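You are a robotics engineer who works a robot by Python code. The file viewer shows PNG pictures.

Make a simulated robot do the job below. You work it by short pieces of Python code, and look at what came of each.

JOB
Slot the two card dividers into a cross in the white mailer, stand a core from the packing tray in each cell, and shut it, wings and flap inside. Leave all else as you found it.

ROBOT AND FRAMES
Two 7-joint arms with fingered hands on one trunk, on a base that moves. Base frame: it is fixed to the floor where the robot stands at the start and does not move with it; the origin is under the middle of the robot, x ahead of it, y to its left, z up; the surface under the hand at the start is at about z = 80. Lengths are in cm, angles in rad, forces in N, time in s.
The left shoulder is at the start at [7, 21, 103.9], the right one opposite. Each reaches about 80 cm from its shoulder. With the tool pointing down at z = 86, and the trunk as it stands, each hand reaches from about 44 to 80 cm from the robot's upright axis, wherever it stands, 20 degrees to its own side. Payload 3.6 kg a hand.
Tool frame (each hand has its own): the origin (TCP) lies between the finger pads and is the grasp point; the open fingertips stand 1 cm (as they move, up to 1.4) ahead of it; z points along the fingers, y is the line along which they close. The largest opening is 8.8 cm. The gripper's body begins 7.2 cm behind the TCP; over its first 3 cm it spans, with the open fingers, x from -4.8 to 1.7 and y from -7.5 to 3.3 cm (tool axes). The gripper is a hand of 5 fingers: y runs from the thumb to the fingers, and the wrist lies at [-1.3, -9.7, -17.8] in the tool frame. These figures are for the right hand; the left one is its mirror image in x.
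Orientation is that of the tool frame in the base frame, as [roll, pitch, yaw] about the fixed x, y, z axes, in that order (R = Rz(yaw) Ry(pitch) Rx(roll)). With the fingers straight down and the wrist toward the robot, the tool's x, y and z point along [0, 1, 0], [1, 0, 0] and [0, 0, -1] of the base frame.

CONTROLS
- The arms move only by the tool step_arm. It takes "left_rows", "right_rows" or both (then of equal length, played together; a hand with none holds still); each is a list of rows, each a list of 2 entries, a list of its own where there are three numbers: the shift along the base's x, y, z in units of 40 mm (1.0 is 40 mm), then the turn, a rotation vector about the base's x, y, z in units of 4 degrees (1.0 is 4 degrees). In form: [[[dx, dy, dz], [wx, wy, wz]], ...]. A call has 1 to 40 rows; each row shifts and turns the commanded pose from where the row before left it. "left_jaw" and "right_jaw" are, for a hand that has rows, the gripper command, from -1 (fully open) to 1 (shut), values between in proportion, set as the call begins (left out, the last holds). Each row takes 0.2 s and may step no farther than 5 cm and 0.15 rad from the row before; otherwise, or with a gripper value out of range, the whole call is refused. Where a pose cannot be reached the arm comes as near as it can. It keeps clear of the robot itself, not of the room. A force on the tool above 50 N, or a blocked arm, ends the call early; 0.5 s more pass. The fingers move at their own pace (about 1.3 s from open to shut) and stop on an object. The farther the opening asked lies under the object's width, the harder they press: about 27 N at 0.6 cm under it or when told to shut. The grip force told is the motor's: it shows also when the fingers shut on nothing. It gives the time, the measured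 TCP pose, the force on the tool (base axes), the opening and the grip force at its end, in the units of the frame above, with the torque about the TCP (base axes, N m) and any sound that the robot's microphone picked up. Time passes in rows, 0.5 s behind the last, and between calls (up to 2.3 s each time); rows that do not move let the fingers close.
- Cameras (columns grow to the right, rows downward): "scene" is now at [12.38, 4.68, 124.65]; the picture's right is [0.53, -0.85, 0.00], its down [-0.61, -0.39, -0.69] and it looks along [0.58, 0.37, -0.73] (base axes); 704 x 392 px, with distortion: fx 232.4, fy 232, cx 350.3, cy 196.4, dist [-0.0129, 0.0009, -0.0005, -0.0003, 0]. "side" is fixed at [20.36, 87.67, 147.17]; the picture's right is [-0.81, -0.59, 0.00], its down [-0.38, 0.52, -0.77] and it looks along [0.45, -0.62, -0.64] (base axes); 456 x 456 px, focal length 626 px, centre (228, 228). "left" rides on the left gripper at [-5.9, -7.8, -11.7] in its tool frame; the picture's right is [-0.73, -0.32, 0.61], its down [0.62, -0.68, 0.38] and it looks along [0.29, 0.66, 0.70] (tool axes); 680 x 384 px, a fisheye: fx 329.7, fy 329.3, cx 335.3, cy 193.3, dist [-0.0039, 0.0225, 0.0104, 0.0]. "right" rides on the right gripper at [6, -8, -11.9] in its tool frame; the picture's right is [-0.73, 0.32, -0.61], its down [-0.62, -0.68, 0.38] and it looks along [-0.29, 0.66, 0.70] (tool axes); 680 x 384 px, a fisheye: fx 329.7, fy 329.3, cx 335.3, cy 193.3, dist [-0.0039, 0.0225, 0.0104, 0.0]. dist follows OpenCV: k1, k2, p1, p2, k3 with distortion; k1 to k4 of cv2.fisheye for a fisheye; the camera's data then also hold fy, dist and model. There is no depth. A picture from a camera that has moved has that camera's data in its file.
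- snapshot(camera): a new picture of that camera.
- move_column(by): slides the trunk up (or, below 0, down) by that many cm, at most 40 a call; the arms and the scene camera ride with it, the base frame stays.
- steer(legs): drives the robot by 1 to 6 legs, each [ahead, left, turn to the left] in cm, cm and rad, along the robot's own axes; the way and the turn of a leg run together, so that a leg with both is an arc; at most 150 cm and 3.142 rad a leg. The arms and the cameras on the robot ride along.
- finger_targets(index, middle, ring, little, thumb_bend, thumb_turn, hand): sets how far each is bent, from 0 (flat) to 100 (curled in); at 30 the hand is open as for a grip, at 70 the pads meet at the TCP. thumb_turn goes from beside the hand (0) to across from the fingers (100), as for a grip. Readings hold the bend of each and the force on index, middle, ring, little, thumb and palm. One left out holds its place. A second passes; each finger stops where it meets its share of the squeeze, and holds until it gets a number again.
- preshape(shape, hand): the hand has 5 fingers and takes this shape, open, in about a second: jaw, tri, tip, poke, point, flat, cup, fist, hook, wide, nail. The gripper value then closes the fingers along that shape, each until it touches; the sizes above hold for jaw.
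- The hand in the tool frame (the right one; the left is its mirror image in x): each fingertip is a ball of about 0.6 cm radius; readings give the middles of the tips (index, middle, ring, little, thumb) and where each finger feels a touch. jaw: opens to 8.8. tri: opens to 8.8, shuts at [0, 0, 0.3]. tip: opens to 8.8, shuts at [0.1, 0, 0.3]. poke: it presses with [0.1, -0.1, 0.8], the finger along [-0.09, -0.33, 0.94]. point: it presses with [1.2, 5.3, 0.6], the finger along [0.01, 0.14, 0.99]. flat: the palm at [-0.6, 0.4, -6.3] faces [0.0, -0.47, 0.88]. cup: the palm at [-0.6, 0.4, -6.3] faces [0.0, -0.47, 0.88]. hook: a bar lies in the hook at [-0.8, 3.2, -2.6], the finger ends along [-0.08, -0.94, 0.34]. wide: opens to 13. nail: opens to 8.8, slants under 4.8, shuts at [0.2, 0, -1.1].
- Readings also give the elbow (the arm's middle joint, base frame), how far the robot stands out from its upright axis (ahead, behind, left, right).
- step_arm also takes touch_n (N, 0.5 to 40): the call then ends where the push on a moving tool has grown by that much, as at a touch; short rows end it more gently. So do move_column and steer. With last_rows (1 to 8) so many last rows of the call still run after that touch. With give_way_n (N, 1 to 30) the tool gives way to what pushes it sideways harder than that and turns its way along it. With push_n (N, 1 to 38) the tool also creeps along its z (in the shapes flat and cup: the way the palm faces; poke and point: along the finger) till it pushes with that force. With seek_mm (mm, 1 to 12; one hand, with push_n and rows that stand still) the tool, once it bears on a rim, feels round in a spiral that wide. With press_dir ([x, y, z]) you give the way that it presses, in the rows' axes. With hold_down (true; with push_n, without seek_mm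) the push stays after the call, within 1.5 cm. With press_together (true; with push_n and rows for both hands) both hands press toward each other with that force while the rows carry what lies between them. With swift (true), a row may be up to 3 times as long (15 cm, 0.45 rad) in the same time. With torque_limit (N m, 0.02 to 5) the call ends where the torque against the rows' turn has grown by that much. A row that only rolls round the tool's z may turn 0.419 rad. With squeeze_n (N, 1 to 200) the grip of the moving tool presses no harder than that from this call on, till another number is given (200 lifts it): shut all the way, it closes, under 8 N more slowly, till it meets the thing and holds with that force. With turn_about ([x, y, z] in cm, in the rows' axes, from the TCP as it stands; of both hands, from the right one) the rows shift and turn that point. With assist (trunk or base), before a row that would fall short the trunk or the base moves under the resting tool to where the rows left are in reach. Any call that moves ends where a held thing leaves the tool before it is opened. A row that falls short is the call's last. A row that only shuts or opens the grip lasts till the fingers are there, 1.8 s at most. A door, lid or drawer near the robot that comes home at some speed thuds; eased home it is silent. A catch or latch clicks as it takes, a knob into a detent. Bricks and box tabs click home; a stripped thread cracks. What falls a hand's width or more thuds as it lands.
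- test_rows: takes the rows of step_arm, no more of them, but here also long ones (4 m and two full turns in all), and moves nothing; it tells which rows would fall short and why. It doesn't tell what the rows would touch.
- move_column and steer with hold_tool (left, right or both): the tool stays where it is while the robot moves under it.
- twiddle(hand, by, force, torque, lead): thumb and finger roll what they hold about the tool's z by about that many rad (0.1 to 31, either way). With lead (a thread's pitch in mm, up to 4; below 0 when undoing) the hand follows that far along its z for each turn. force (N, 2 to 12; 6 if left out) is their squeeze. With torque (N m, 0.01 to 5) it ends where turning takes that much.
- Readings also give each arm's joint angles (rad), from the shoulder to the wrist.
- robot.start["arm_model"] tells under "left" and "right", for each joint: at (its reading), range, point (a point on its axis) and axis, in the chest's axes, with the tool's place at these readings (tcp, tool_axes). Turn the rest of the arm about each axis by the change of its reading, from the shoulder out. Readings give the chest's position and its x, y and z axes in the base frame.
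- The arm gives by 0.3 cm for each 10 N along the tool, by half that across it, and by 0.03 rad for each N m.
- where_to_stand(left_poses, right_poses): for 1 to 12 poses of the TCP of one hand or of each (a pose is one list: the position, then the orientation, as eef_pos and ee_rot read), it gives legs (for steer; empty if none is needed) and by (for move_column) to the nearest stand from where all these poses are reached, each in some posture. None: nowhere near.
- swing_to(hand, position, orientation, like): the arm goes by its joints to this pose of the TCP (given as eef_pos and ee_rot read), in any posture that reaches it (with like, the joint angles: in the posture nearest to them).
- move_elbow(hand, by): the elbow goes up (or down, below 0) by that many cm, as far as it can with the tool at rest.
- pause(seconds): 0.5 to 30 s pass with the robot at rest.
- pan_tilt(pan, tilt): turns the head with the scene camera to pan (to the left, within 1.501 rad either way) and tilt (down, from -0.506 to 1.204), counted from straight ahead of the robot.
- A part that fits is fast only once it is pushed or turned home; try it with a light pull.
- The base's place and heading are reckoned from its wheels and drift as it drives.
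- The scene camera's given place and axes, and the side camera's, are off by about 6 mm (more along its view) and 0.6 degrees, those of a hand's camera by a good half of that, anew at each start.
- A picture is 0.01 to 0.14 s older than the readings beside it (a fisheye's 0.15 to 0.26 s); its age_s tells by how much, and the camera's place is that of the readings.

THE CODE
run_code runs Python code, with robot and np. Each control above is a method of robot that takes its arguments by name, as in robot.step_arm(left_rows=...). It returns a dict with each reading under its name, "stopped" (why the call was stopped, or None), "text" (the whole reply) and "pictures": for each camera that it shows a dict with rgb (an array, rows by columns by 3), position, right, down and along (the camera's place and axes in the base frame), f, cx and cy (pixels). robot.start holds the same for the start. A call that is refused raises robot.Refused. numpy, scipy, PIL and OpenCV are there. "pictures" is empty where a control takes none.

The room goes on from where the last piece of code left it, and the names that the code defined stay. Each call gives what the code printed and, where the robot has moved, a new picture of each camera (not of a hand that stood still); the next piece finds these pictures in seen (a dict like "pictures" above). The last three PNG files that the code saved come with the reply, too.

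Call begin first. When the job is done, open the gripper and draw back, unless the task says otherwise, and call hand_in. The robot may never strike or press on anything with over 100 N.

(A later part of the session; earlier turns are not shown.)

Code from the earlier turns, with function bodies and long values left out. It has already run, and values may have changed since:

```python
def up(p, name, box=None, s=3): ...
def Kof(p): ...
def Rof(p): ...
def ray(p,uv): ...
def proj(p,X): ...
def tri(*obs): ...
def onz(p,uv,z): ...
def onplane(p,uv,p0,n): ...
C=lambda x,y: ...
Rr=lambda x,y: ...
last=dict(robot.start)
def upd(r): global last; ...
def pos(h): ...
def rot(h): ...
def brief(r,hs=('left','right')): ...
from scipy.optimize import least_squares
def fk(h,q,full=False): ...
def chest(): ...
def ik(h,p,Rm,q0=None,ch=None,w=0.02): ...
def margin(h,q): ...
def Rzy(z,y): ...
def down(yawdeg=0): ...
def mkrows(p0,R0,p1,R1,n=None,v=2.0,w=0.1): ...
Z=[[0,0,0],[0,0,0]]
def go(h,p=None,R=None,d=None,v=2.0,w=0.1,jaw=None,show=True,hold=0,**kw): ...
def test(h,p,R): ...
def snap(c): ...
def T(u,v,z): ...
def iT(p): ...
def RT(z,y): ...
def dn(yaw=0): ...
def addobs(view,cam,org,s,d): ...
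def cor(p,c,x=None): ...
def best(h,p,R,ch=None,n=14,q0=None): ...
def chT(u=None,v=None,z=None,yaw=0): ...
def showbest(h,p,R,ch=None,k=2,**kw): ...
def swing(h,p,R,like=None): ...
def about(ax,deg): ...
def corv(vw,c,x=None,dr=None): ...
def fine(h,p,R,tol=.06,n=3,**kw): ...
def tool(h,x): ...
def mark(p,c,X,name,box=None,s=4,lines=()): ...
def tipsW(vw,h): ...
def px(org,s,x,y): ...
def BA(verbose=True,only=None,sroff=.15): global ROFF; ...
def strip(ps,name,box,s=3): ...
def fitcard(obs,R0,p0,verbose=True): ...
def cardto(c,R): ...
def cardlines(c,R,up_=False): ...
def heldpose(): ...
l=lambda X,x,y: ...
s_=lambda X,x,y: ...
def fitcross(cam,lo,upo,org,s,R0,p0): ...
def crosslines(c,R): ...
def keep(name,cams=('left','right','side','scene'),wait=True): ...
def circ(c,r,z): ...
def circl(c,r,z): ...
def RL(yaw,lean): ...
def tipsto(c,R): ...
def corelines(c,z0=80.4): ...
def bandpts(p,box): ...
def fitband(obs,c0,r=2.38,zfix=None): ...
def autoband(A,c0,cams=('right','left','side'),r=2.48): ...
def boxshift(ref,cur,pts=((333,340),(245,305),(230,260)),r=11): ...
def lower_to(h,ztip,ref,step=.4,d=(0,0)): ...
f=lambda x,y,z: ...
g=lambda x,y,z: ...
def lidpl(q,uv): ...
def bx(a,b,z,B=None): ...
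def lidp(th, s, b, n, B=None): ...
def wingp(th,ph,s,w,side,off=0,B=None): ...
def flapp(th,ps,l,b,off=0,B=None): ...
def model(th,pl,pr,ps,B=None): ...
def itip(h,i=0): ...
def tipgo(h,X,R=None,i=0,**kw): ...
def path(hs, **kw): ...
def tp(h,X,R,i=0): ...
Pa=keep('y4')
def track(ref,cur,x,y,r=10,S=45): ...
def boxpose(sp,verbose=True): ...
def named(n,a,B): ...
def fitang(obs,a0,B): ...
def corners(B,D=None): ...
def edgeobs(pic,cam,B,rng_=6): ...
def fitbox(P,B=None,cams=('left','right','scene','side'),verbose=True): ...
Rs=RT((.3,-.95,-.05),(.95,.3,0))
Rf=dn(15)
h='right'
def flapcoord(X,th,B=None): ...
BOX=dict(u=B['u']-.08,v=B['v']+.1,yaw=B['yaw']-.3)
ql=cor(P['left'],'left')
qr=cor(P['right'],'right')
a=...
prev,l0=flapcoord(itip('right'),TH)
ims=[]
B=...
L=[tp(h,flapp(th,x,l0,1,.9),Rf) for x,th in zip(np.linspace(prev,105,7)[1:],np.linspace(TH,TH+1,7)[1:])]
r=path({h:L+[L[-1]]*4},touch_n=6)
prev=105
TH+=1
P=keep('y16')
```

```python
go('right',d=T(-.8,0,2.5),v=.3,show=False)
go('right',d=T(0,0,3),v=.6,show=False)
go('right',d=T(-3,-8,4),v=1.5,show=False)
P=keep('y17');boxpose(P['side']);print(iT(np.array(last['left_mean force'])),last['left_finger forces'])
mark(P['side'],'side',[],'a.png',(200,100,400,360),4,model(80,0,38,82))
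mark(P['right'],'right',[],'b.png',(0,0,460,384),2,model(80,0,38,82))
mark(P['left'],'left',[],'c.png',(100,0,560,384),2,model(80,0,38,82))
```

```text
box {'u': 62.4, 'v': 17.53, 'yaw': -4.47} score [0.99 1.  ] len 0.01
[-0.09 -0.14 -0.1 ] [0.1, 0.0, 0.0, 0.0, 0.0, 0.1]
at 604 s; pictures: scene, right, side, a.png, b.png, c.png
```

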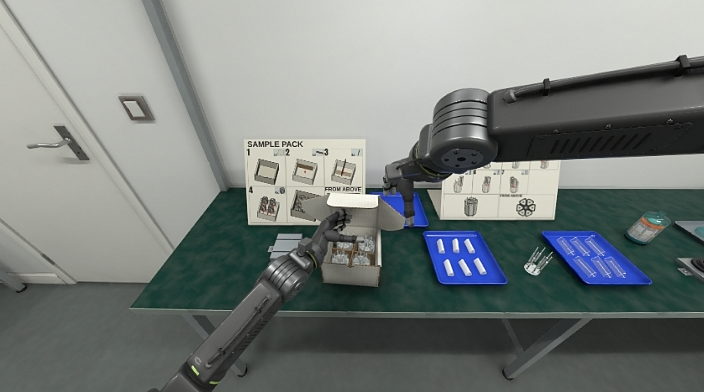

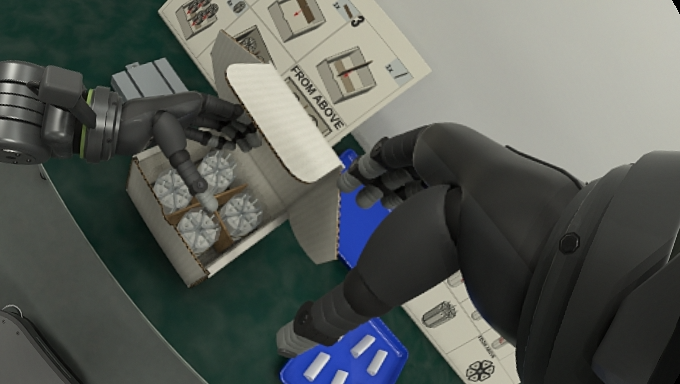

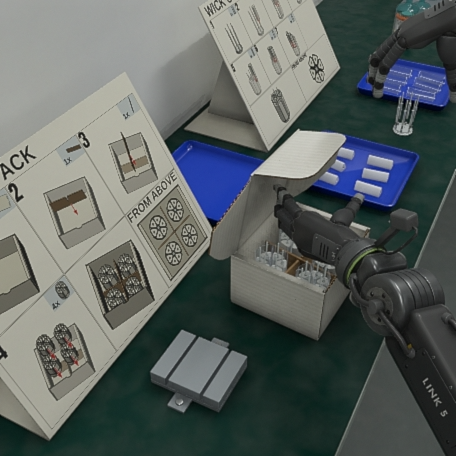

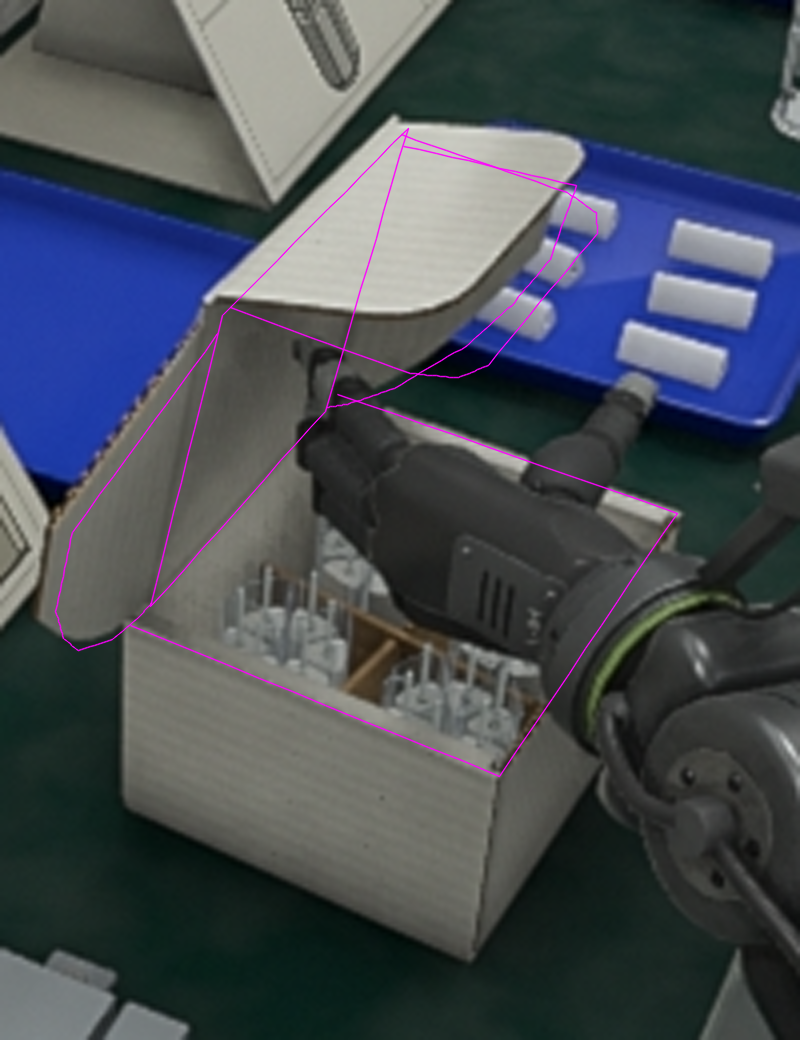

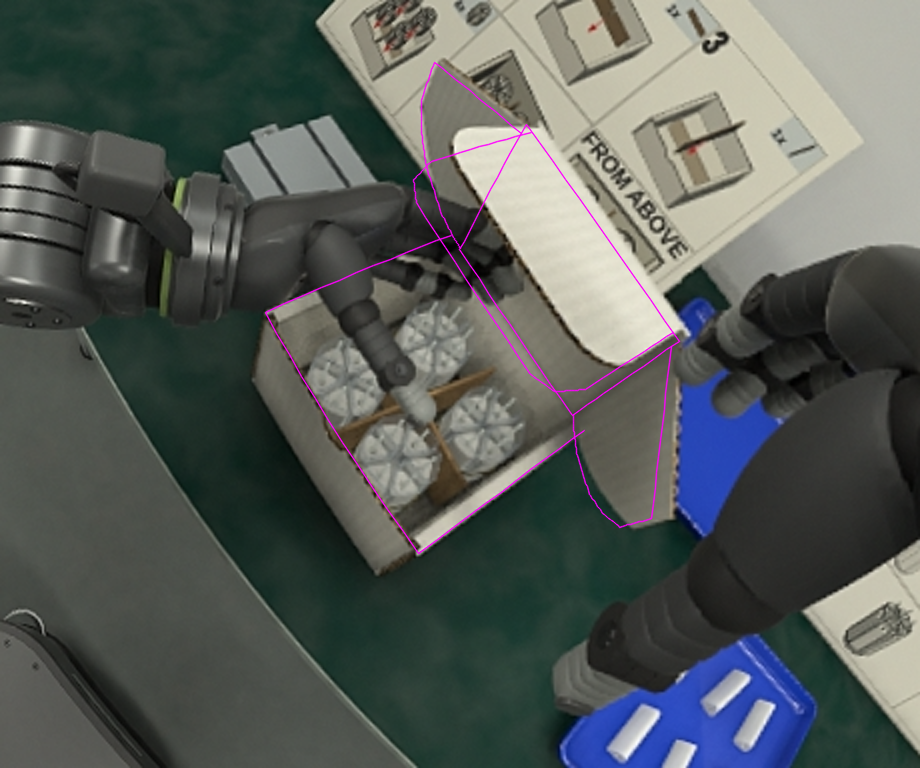

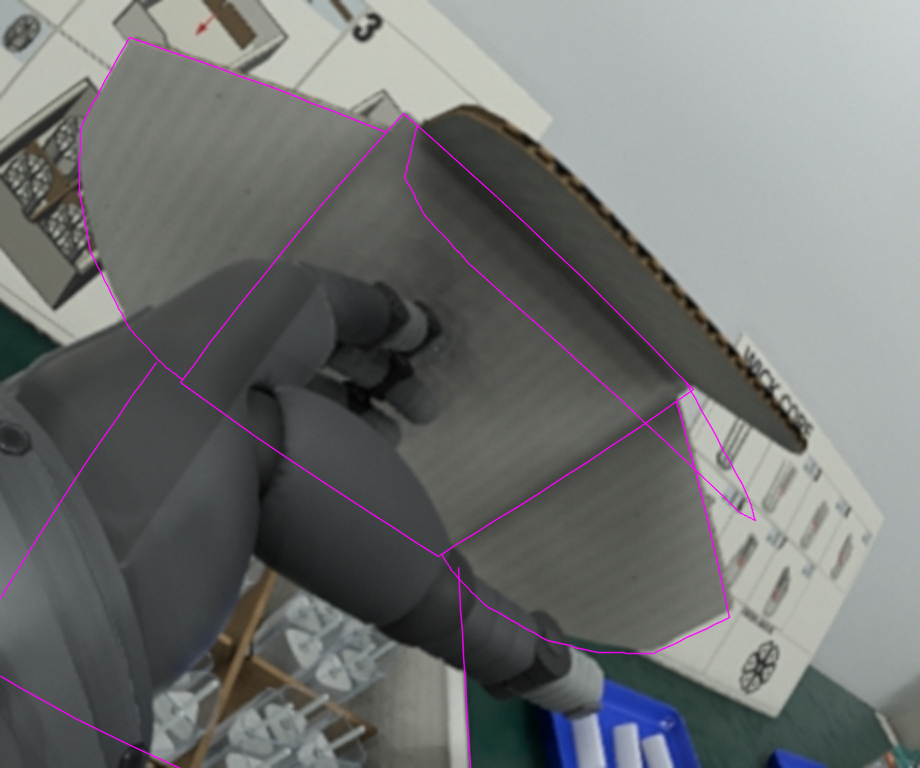

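```python
BOX=dict(u=62.33,v=17.55,yaw=-4.8)
for i in range(2): upd(robot.finger_targets(hand='right',index=36,middle=28,ring=26,little=24,thumb_bend=30))
Xw=bx(-8.8,-7.37,.2);print(iT(Xw))
Rf=dn(10)
tipgo('right',T(50,5,108),Rf,v=1.5,show=False)
tipgo('right',T(51,7,95),Rf,v=1.5,show=False,touch_n=4)
tipgo('right',Xw+T(0,0,2.2),Rf,v=.7,touch_n=4)
print([iT(itip('right',i)) for i in range(5)])
P=keep('y18');fitbox(P);boxpose(P['side'])
mark(P['right'],'right',[Xw,itip('right')],'a.png',(100,0,560,384),2,model(82,0,36,66))
up(P['side'],'b.png',(200,60,456,360),3)
up(P['scene'],'c.png',(280,160,460,310),5)
```

```text
[52.94 10.94 89.4 ]
t 616.5 stopped: None
  right p [46.27, 18.08, 91.83] rpy [3.141, 0.002, 1.92] F [0.4, 0.4, 0.2] T [-0.01, -0.04, 0.01] open 7.88 gf 0.2 ff [0.1, 0.0, 0.1, 0.0, 0.1, 0.0]
  + right joints allow a turn about the tool's z of [1.92, -0.698]
[array([52.92, 11.08, 91.57]), array([54.01,  9.85, 91.44]), array([54.61,  8.48, 91.93]), array([54.41,  6.95, 93.66]), array([43.81,  8.93, 91.7 ])]
box {'u': 62.49, 'v': 17.44, 'yaw': -4.89} n 86 rms 1.08
box {'u': 62.42, 'v': 17.53, 'yaw': -4.37} score [0.99 1.  ] len 0.0
at 617 s; pictures: scene, right, side, a.png, b.png, c.png
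```

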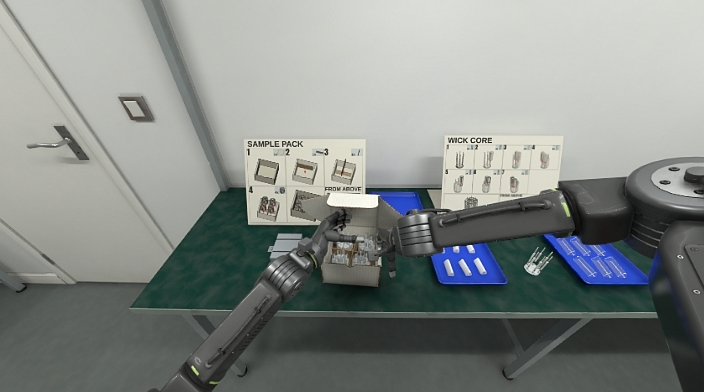

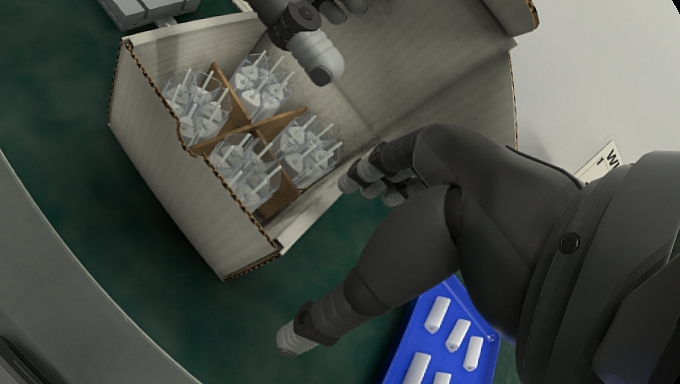

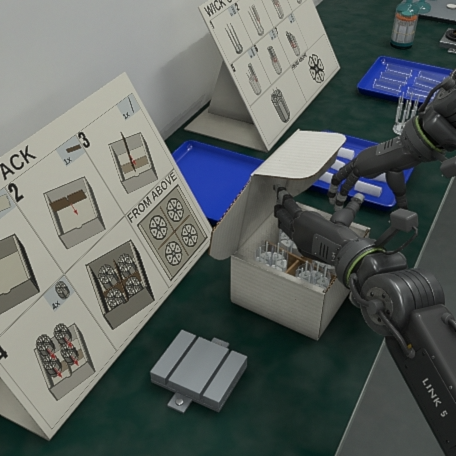

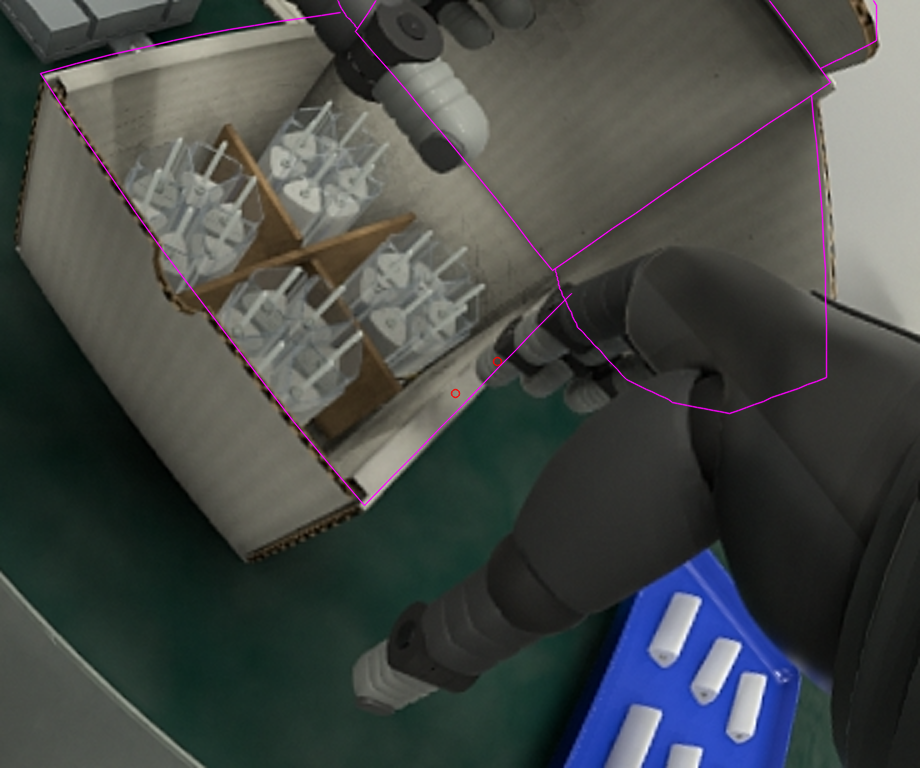

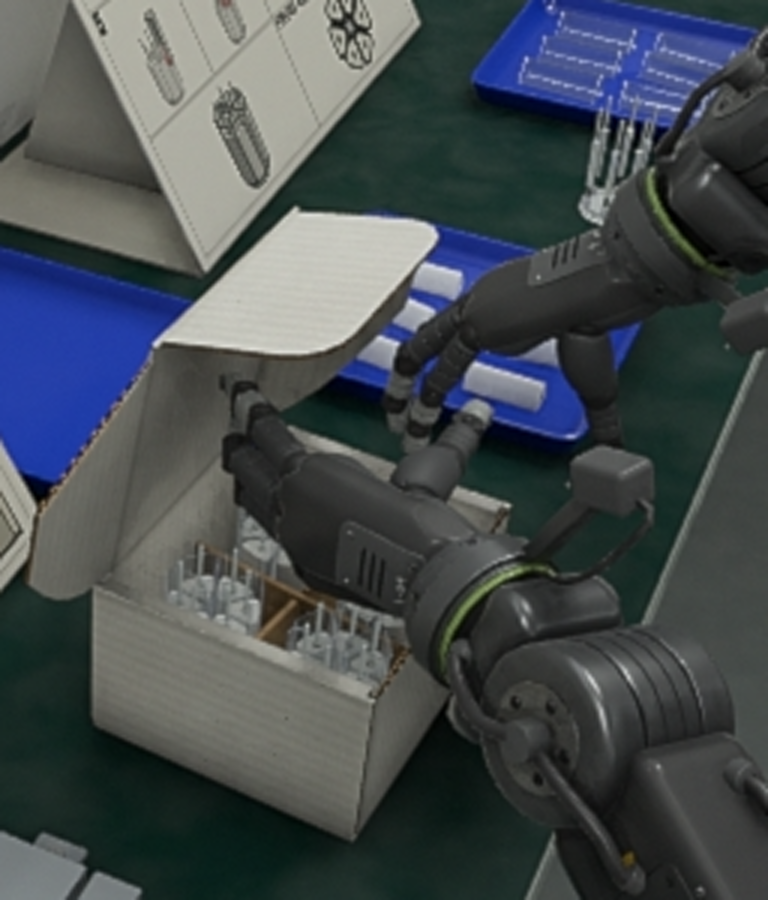

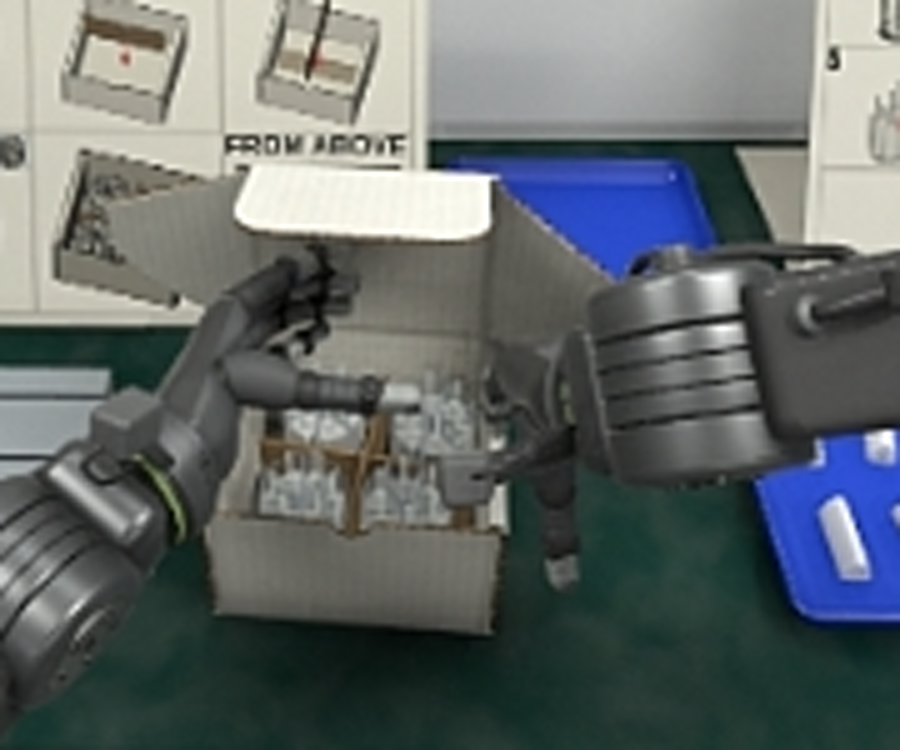

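```python
go('right',d=T(0,-.05,-1.1),v=.4,touch_n=3,show=False)
r=go('right',d=T(0,0,-.9),v=.15,touch_n=3);print(iT(itip('right')))
r=upd(robot.step_arm(right_rows=[Z]*10,push_n=8,hold_down=True));brief(r,('right',));print(iT(itip('right')),last['right_bend'])
boxpose(snap('side'))
ok=r['right_finger forces'][0]>4
if ok:
    for th in (88,94,100):
        r=tipgo('left',lidp(th,9.6,1.5,.75),Rs,v=.3,show=False,hold=4,touch_n=5)
        print(th,iT(np.array(r.get('left_mean force',[0,0,0]))),r['left_finger forces'],r['stopped']);boxpose(snap('side'))
    go('left',d=T(-3.5,1,0),v=.5,show=False)
P=keep('y19');boxpose(P['side'])
mark(P['side'],'side',[],'a.png',(190,100,400,360),4,model(90,0,36,66))
mark(P['left'],'left',[],'b.png',(100,0,560,384),2,model(90,0,36,66))
```

```text
t 620.1 stopped: stopped in row 7 (right hand): the force on the tool changed by as much as was asked; the commanded pose now lies on the row's line, as far along as the tool got
  right p [46.14, 18.0, 90.18] rpy [3.139, 0.0, 1.92] F [0.0, -0.2, 0.4] T [-0.02, -0.03, -0.01] open 7.9 gf 0.2 ff [0.5, 0.0, 0.0, 0.1, 0.1, 0.0]
  + right_touch [[0.53, 4.43, 0.8], None, None, None, None]
  + right joints allow a turn about the tool's z of [1.92, -0.698]
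  + stopped in row 7 (right hand) the force on the tool changed by as much as was asked; the commanded pose now lies on the row's line, as far along as the tool got
[52.78 11.03 89.93]
t 622.3 stopped: None
  right p [46.23, 18.05, 90.15] rpy [3.128, 0.0, 1.922] F [-2.2, -0.9, 7.7] T [0.22, -0.34, 0.01] open 7.89 gf 4.0 ff [8.2, 0.1, 0.1, 0.1, 0.0, 0.1]
  + left_mean force [0.02, -0.18, -0.11]
  + right_mean force [-1.73, -0.75, 7.43]
  + right_still pressing with 8
  + right_touch [[0.66, 4.79, 0.79], None, None, None, None]
  + right joints allow a turn about the tool's z of [1.92, -0.698]
[52.88 11.07 89.95] [36.0, 28.0, 26.0, 25.0, 30.0, 97.0]
box {'u': 62.42, 'v': 17.53, 'yaw': -4.34} score [0.99 1.  ] len 0.01
88 [-0.32 -0.11  0.13] [0.2, 0.1, 0.0, 0.0, 0.0, 0.0] None
box {'u': 62.43, 'v': 17.53, 'yaw': -4.26} score [0.99 1.  ] len 0.0
94 [-0.83 -0.14 -0.13] [0.6, 0.0, 0.0, 0.0, 0.0, 0.1] None
box {'u': 62.43, 'v': 17.53, 'yaw': -4.27} score [0.99 1.  ] len 0.01
100 [-0.36 -0.16  0.16] [0.4, 0.0, 0.1, 0.1, 0.0, 0.0] None
box {'u': 62.44, 'v': 17.55, 'yaw': -4.18} score [0.98 0.99] len -0.02
box {'u': 62.43, 'v': 17.54, 'yaw': -4.29} score [0.99 0.99] len -0.02
at 633 s; pictures: scene, right, left, side, a.png, b.png
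```

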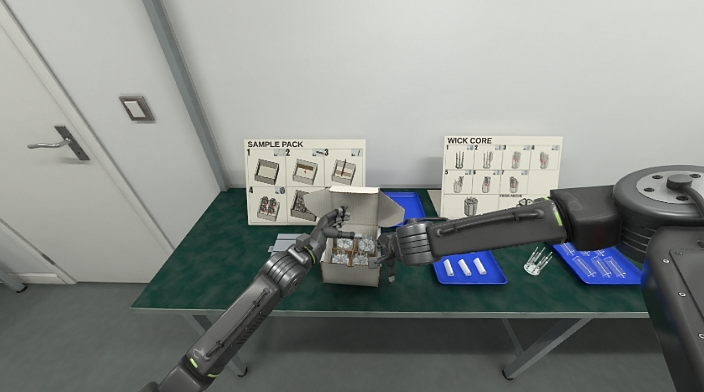

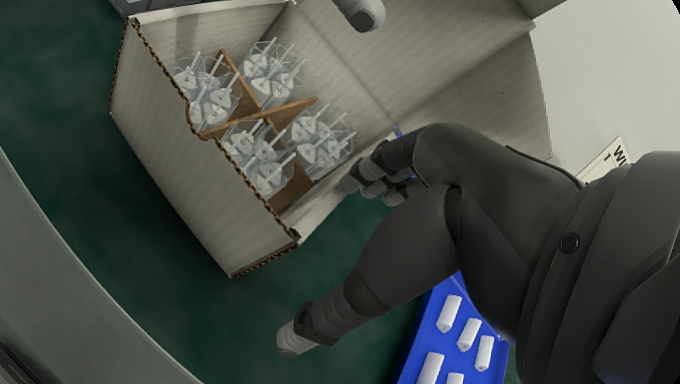

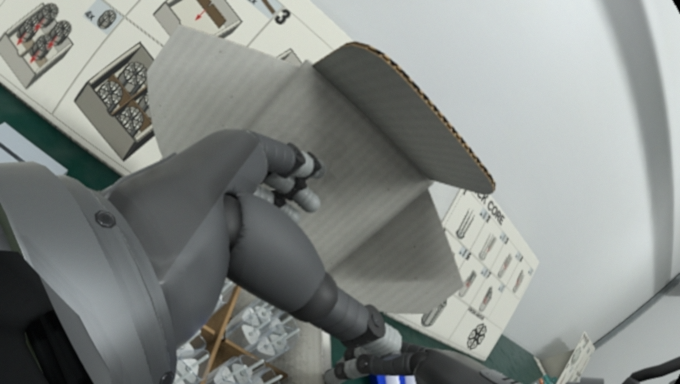

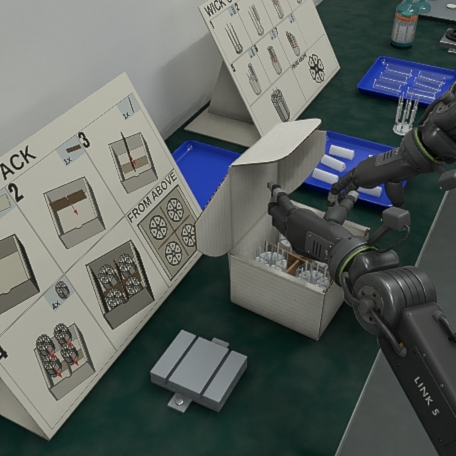

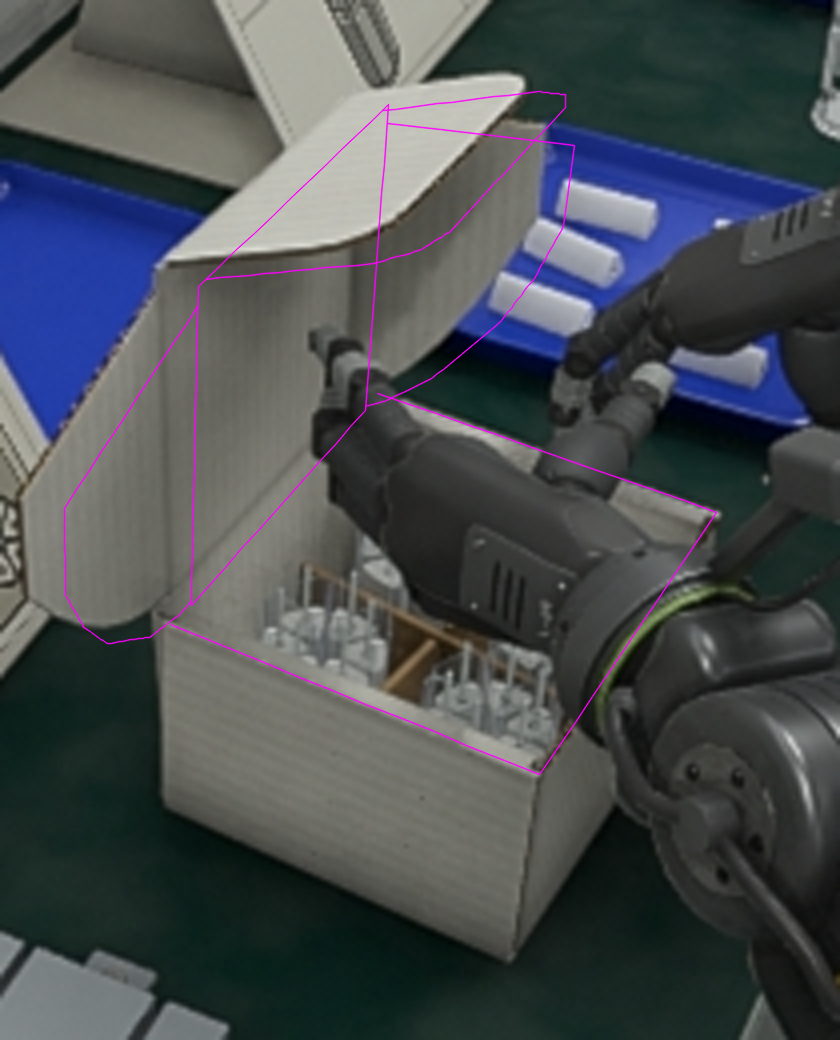

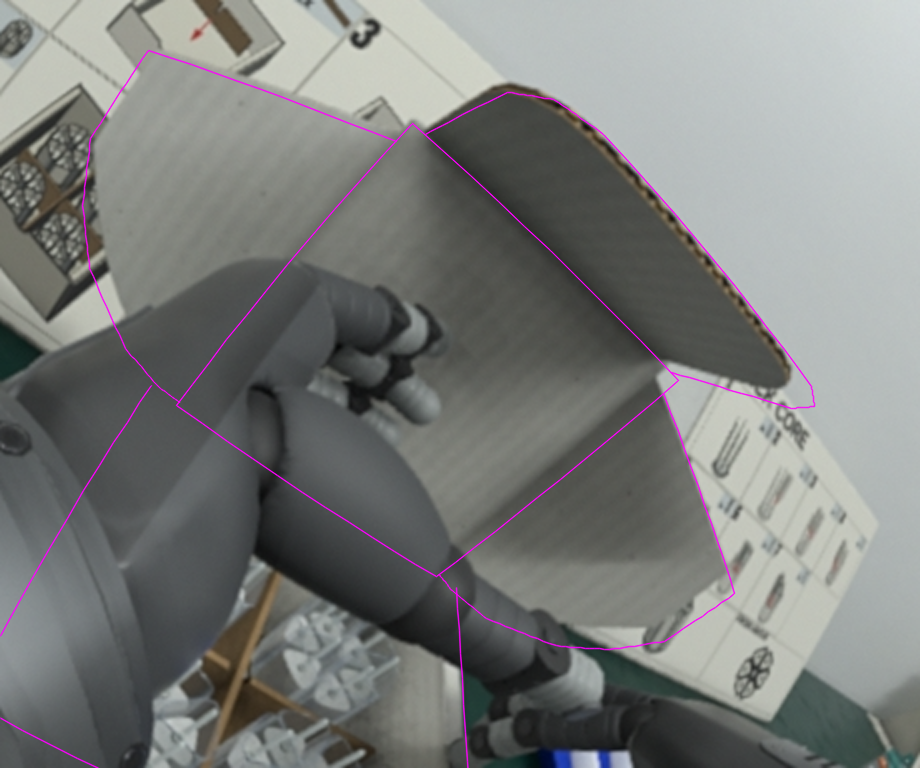

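```python
BW=9.1
def lidp(th,s,b,n,B=None):
    B=B or BOX;be=np.radians(B.get('be',0));t=np.radians(th)
    return bx(BW*np.sin(be)-s*np.cos(t)-n*np.sin(t),b,BW*(np.cos(be)-1)+.15+s*np.sin(t)-n*np.cos(t),B)
LL=13.3
WING=[(12.45,0),(9.8,7.9),(6.3,7.9),(4.2,6.9),(2.4,5.5),(.6,2.8),(.15,.9),(.1,0)]
def named(n,a,B):
    th,pl,pr,ps=a[:4]
    if len(a)>4: B=dict(B,be=a[4])
    return {'LcL':lambda:lidp(th,LL,6.75,0,B),'LcR':lambda:lidp(th,LL,-6.75,0,B),'HL':lambda:lidp(th,0,6.7,0,B),'HR':lambda:lidp(th,0,-6.7,0,B),
     'WtL':lambda:wingp(th,pl,9.8,7.95,1,0,B),'WtR':lambda:wingp(th,pr,9.8,7.95,-1,0,B),
     'FtL':lambda:flapp(th,ps,7.6,5.6,0,B),'FtR':lambda:flapp(th,ps,7.6,-5.6,0,B)}[n]()
def fitang(obs,a0,B):
    a0=np.array(a0,float)
    f=lambda a:np.concatenate([proj(q,np.array([named(n,a,B)]))[0]-uv for q,n,uv in obs]+[.02*(a-a0)])
    s=least_squares(f,a0);print('angles',s.x.round(1),'res',s.fun[:-len(a0)].round(1));return s.x
ql=cor(P['left'],'left');qr=cor(P['right'],'right');qd=cor(P['side'],'side')
a=fitang([(qd,'LcL',px((190,100),4,162,268)),(qd,'WtL',px((190,100),4,24,498)),(qd,'WtR',px((190,100),4,545,125)),(ql,'LcL',px((100,0),2,413,121)),(ql,'WtL',px((100,0),2,162,52)),(ql,'WtR',px((100,0),2,722,582)),(qr,'HR',np.array([393,133.])),(qr,'LcR',np.array([533,24.]))],[92,0,36,66,4],BOX)
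Bt=dict(BOX,be=a[4])
mark(P['side'],'side',[],'a.png',(190,100,400,360),4,model(*a[:4],Bt))
up(P['right'],'b.png',(240,0,480,220),4)
up(P['side'],'c.png',(205,220,285,320),9)
```

```text
angles [95.2 -5.1 33.5 66.  -1.6] res [ 1.7  2.6  0.5 -0.8  2.4  0.1 -1.2 -2.7  0.4 -1.2  7.6 -4.5 -2.2 -6.7
  3.7  0.3]
at 633 s; pictures: a.png, b.png, c.png
```

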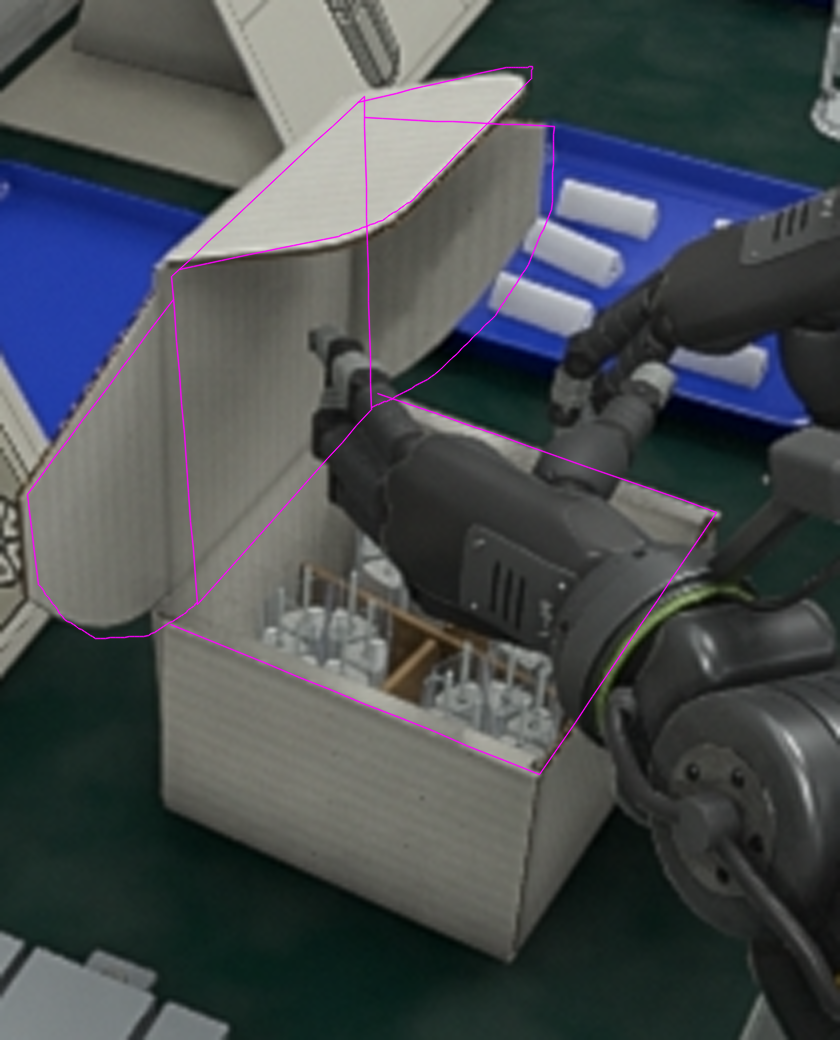

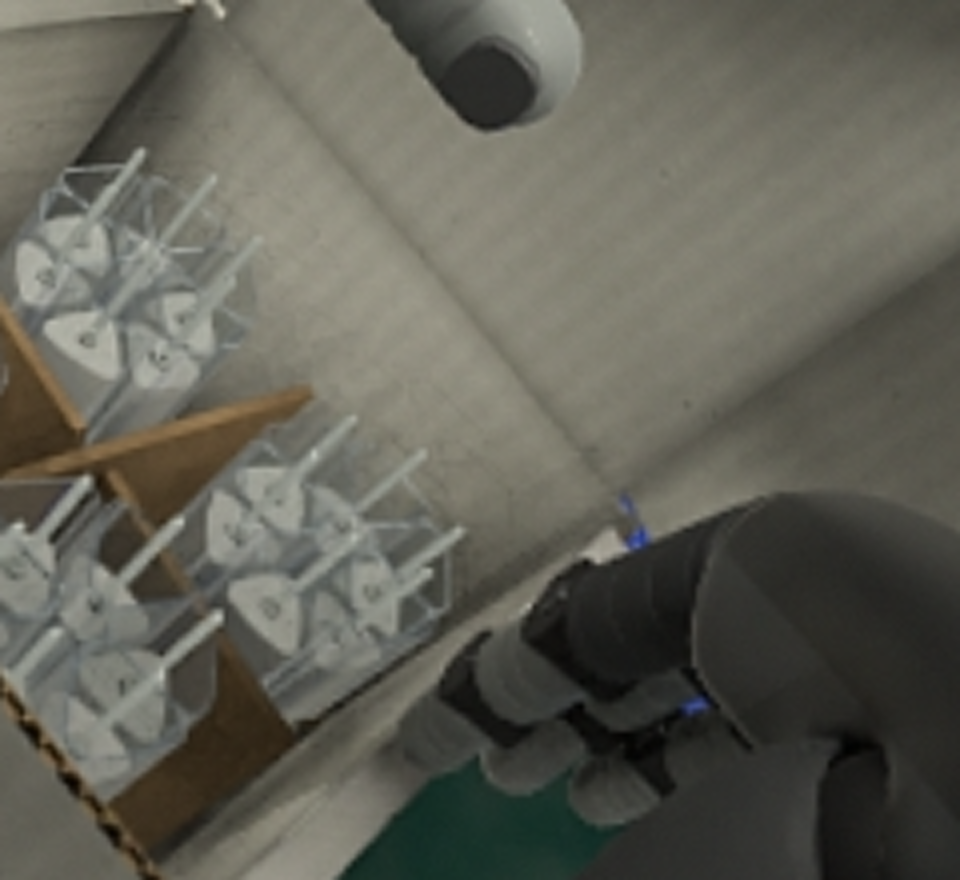

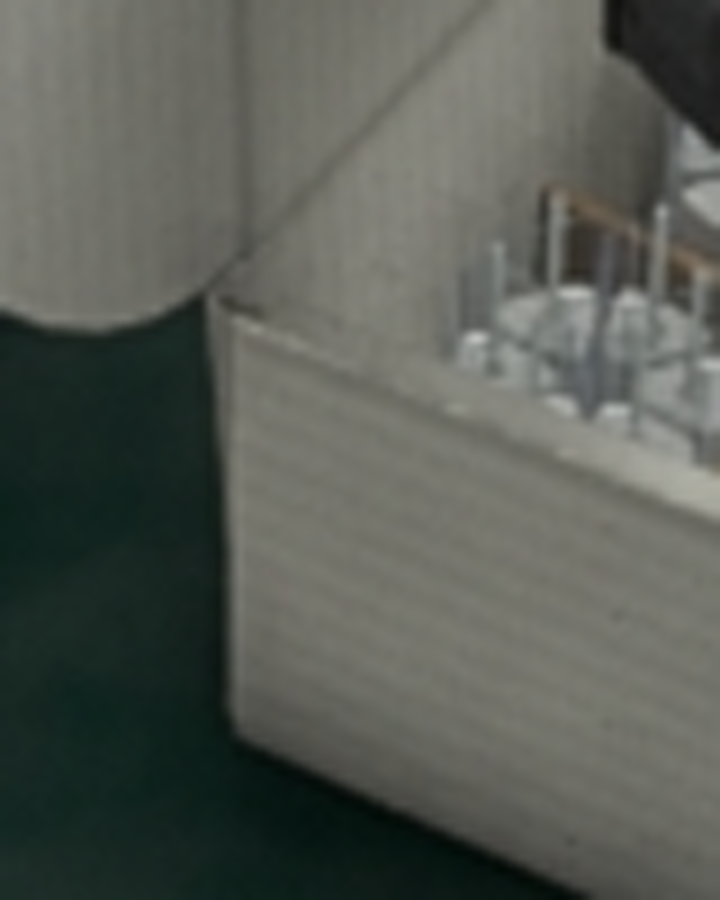

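```python
BOX=dict(u=62.38,v=17.55,yaw=-4.6,be=3)
tipgo('left',T(56,34,100),Rs,v=1.2,touch_n=4,show=False)
for i in range(2): upd(robot.finger_targets(hand='left',index=38,middle=25,ring=20,little=15,thumb_bend=12))
Rw={'left':about(T(0,0,1),-4.6)*RT((0,-.8,-.6),(1,0,0)),'right':about(T(0,0,1),-4.6)*RT((0,.8,-.6),(1,0,0))}
h='left';S,Wd=5.6,6.3
X=wingp(92,0,S,Wd,1,2.0);print(iT(X))
tipgo(h,T(58,38,99),Rw[h],v=1.2,show=False)
tipgo(h,X+T(.5,5.5,1),Rw[h],v=1.2,show=False)
tipgo(h,X,Rw[h],v=.7,touch_n=4)
print([iT(itip('left',i)) for i in range(5)],last['left_joint angles'],last.get('right_still pressing with'))
P=keep('y20');print(last['right_mean force'])
mark(P['left'],'left',[itip('left')],'a.png',None,2,model(92,0,36,66))
up(P['side'],'b.png',(100,60,456,400),3)
```

```text
[66.08 30.19 94.86]
t 650.0 stopped: None
  left p [55.89, 41.27, 94.6] rpy [-3.132, 0.925, 1.67] F [-0.3, -0.3, 0.2] T [-0.01, -0.01, -0.01] open 8.79 gf 0.0 ff [0.0, 0.0, 0.1, 0.0, 0.0, 0.0]
  + right_still pressing with 8
  + right_touch [[0.48, 4.84, 0.63], None, None, None, None]
  + left joints allow a turn about the tool's z of [0.873, -0.349]
[array([66.23, 30.11, 94.77]), array([67.91, 30.86, 93.7 ]), array([68.48, 32.24, 92.89]), array([68.25, 34.7 , 92.73]), array([56.05, 31.78, 94.75])] [1.733, 0.637, -2.309, 1.278, 0.398, 0.358, 2.466] 8
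[-1.92, -0.3, 7.14]
at 650 s; pictures: scene, left, side, a.png, b.png
```

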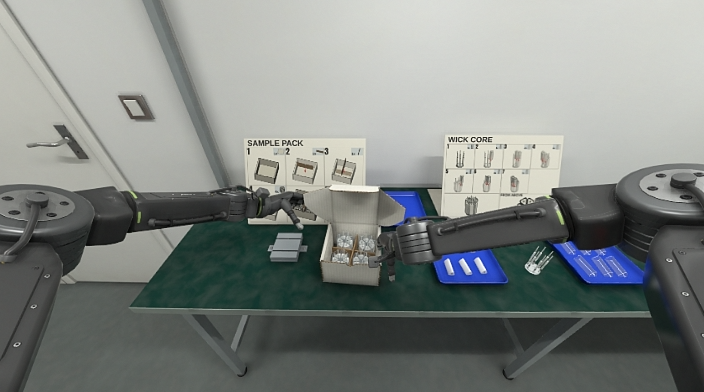

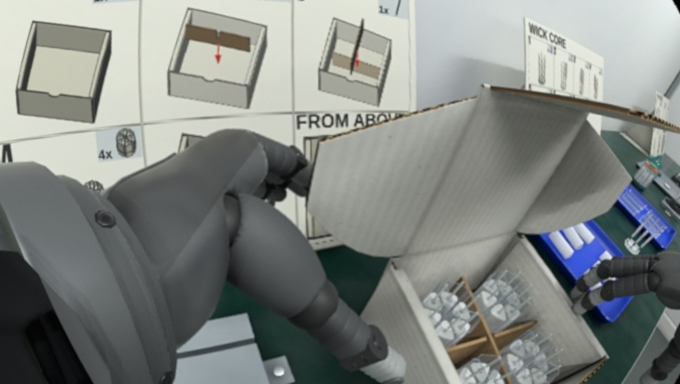

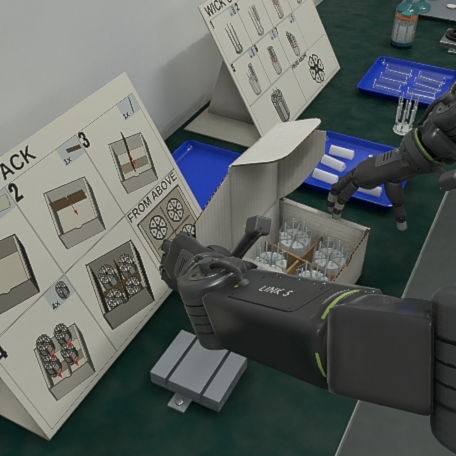

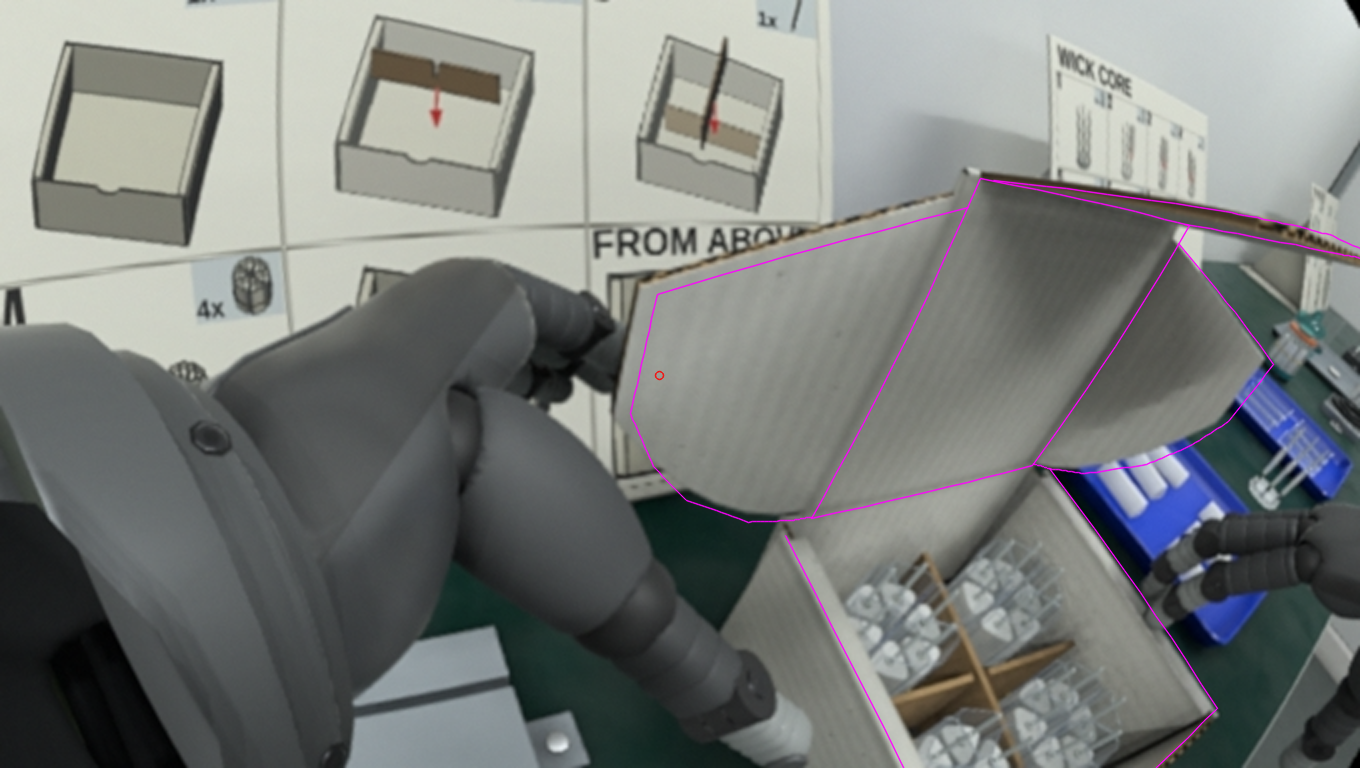

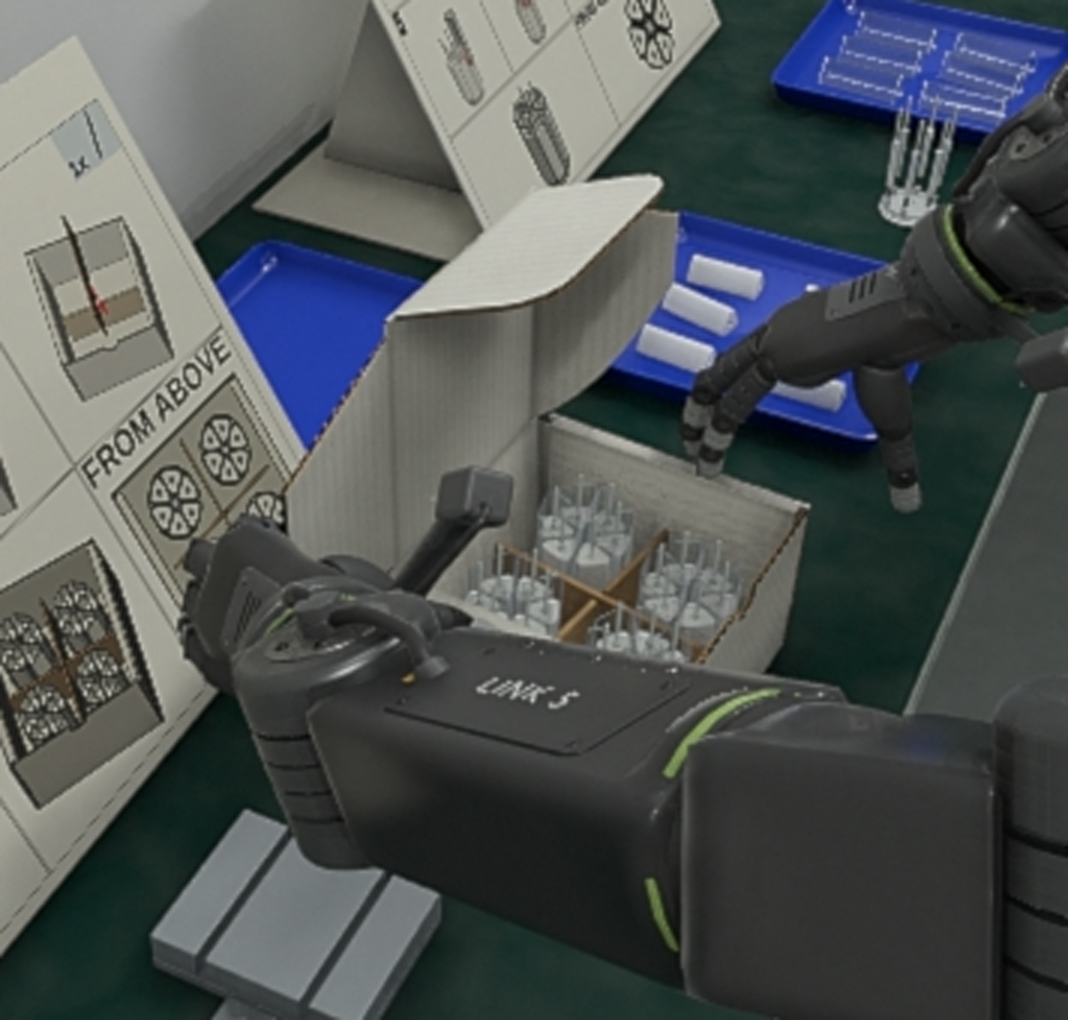

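```python
B0=dict(BOX,be=0)
def wpt(ph): 
    k=min(1,ph/15.);return wingp(92-4*k,ph,S,Wd-.5*np.radians(ph),1,.9,dict(BOX,be=3*(1-k)))
ims=[];prev=0
L0=[tp(h,wingp(92,0,S,Wd,1,o),Rw[h]) for o in (1.6,1.2,.9)]
for tgt in (15,30,45,60):
    L=L0+[tp(h,wpt(a),Rw[h]) for a in np.linspace(prev,tgt,8)[1:]];L0=[]
    r=path({h:L+[L[-1]]*4},touch_n=6);prev=tgt
    ims.append(snap('left'))
    if r['stopped']: print(r['stopped']);break
    print(tgt,iT(np.array(r['left_mean force'])),r['left_finger forces'],'R',r['right_mean force'])
    if np.linalg.norm(r['left_mean force'])>4: break
P=keep('y21')
strip(ims,'a.png',(260,0,660,384),1)
mark(P['left'],'left',[itip(h)],'b.png',(200,0,680,384),2,model(88,prev,36,66,B0))
mark(P['right'],'right',[],'c.png',(100,0,560,384),2,model(88,prev,36,66,B0))
```

```text
15 [ 1.23  0.17 -0.64] [1.4, 0.0, 0.0, 0.0, 0.1, 0.0] R [-2.11, -0.56, 7.69]
30 [ 1.61  0.78 -0.26] [1.7, 0.0, 0.0, 0.0, 0.1, 0.1] R [-1.93, -0.47, 7.57]
45 [ 1.44  1.1  -0.37] [1.8, 0.0, 0.1, 0.1, 0.0, 0.0] R [-1.81, -0.97, 7.69]
60 [ 1.33  0.9  -0.22] [1.6, 0.1, 0.1, 0.1, 0.0, 0.1] R [-1.99, -0.86, 7.56]
at 662 s; pictures: scene, left, side, a.png, b.png, c.png
```

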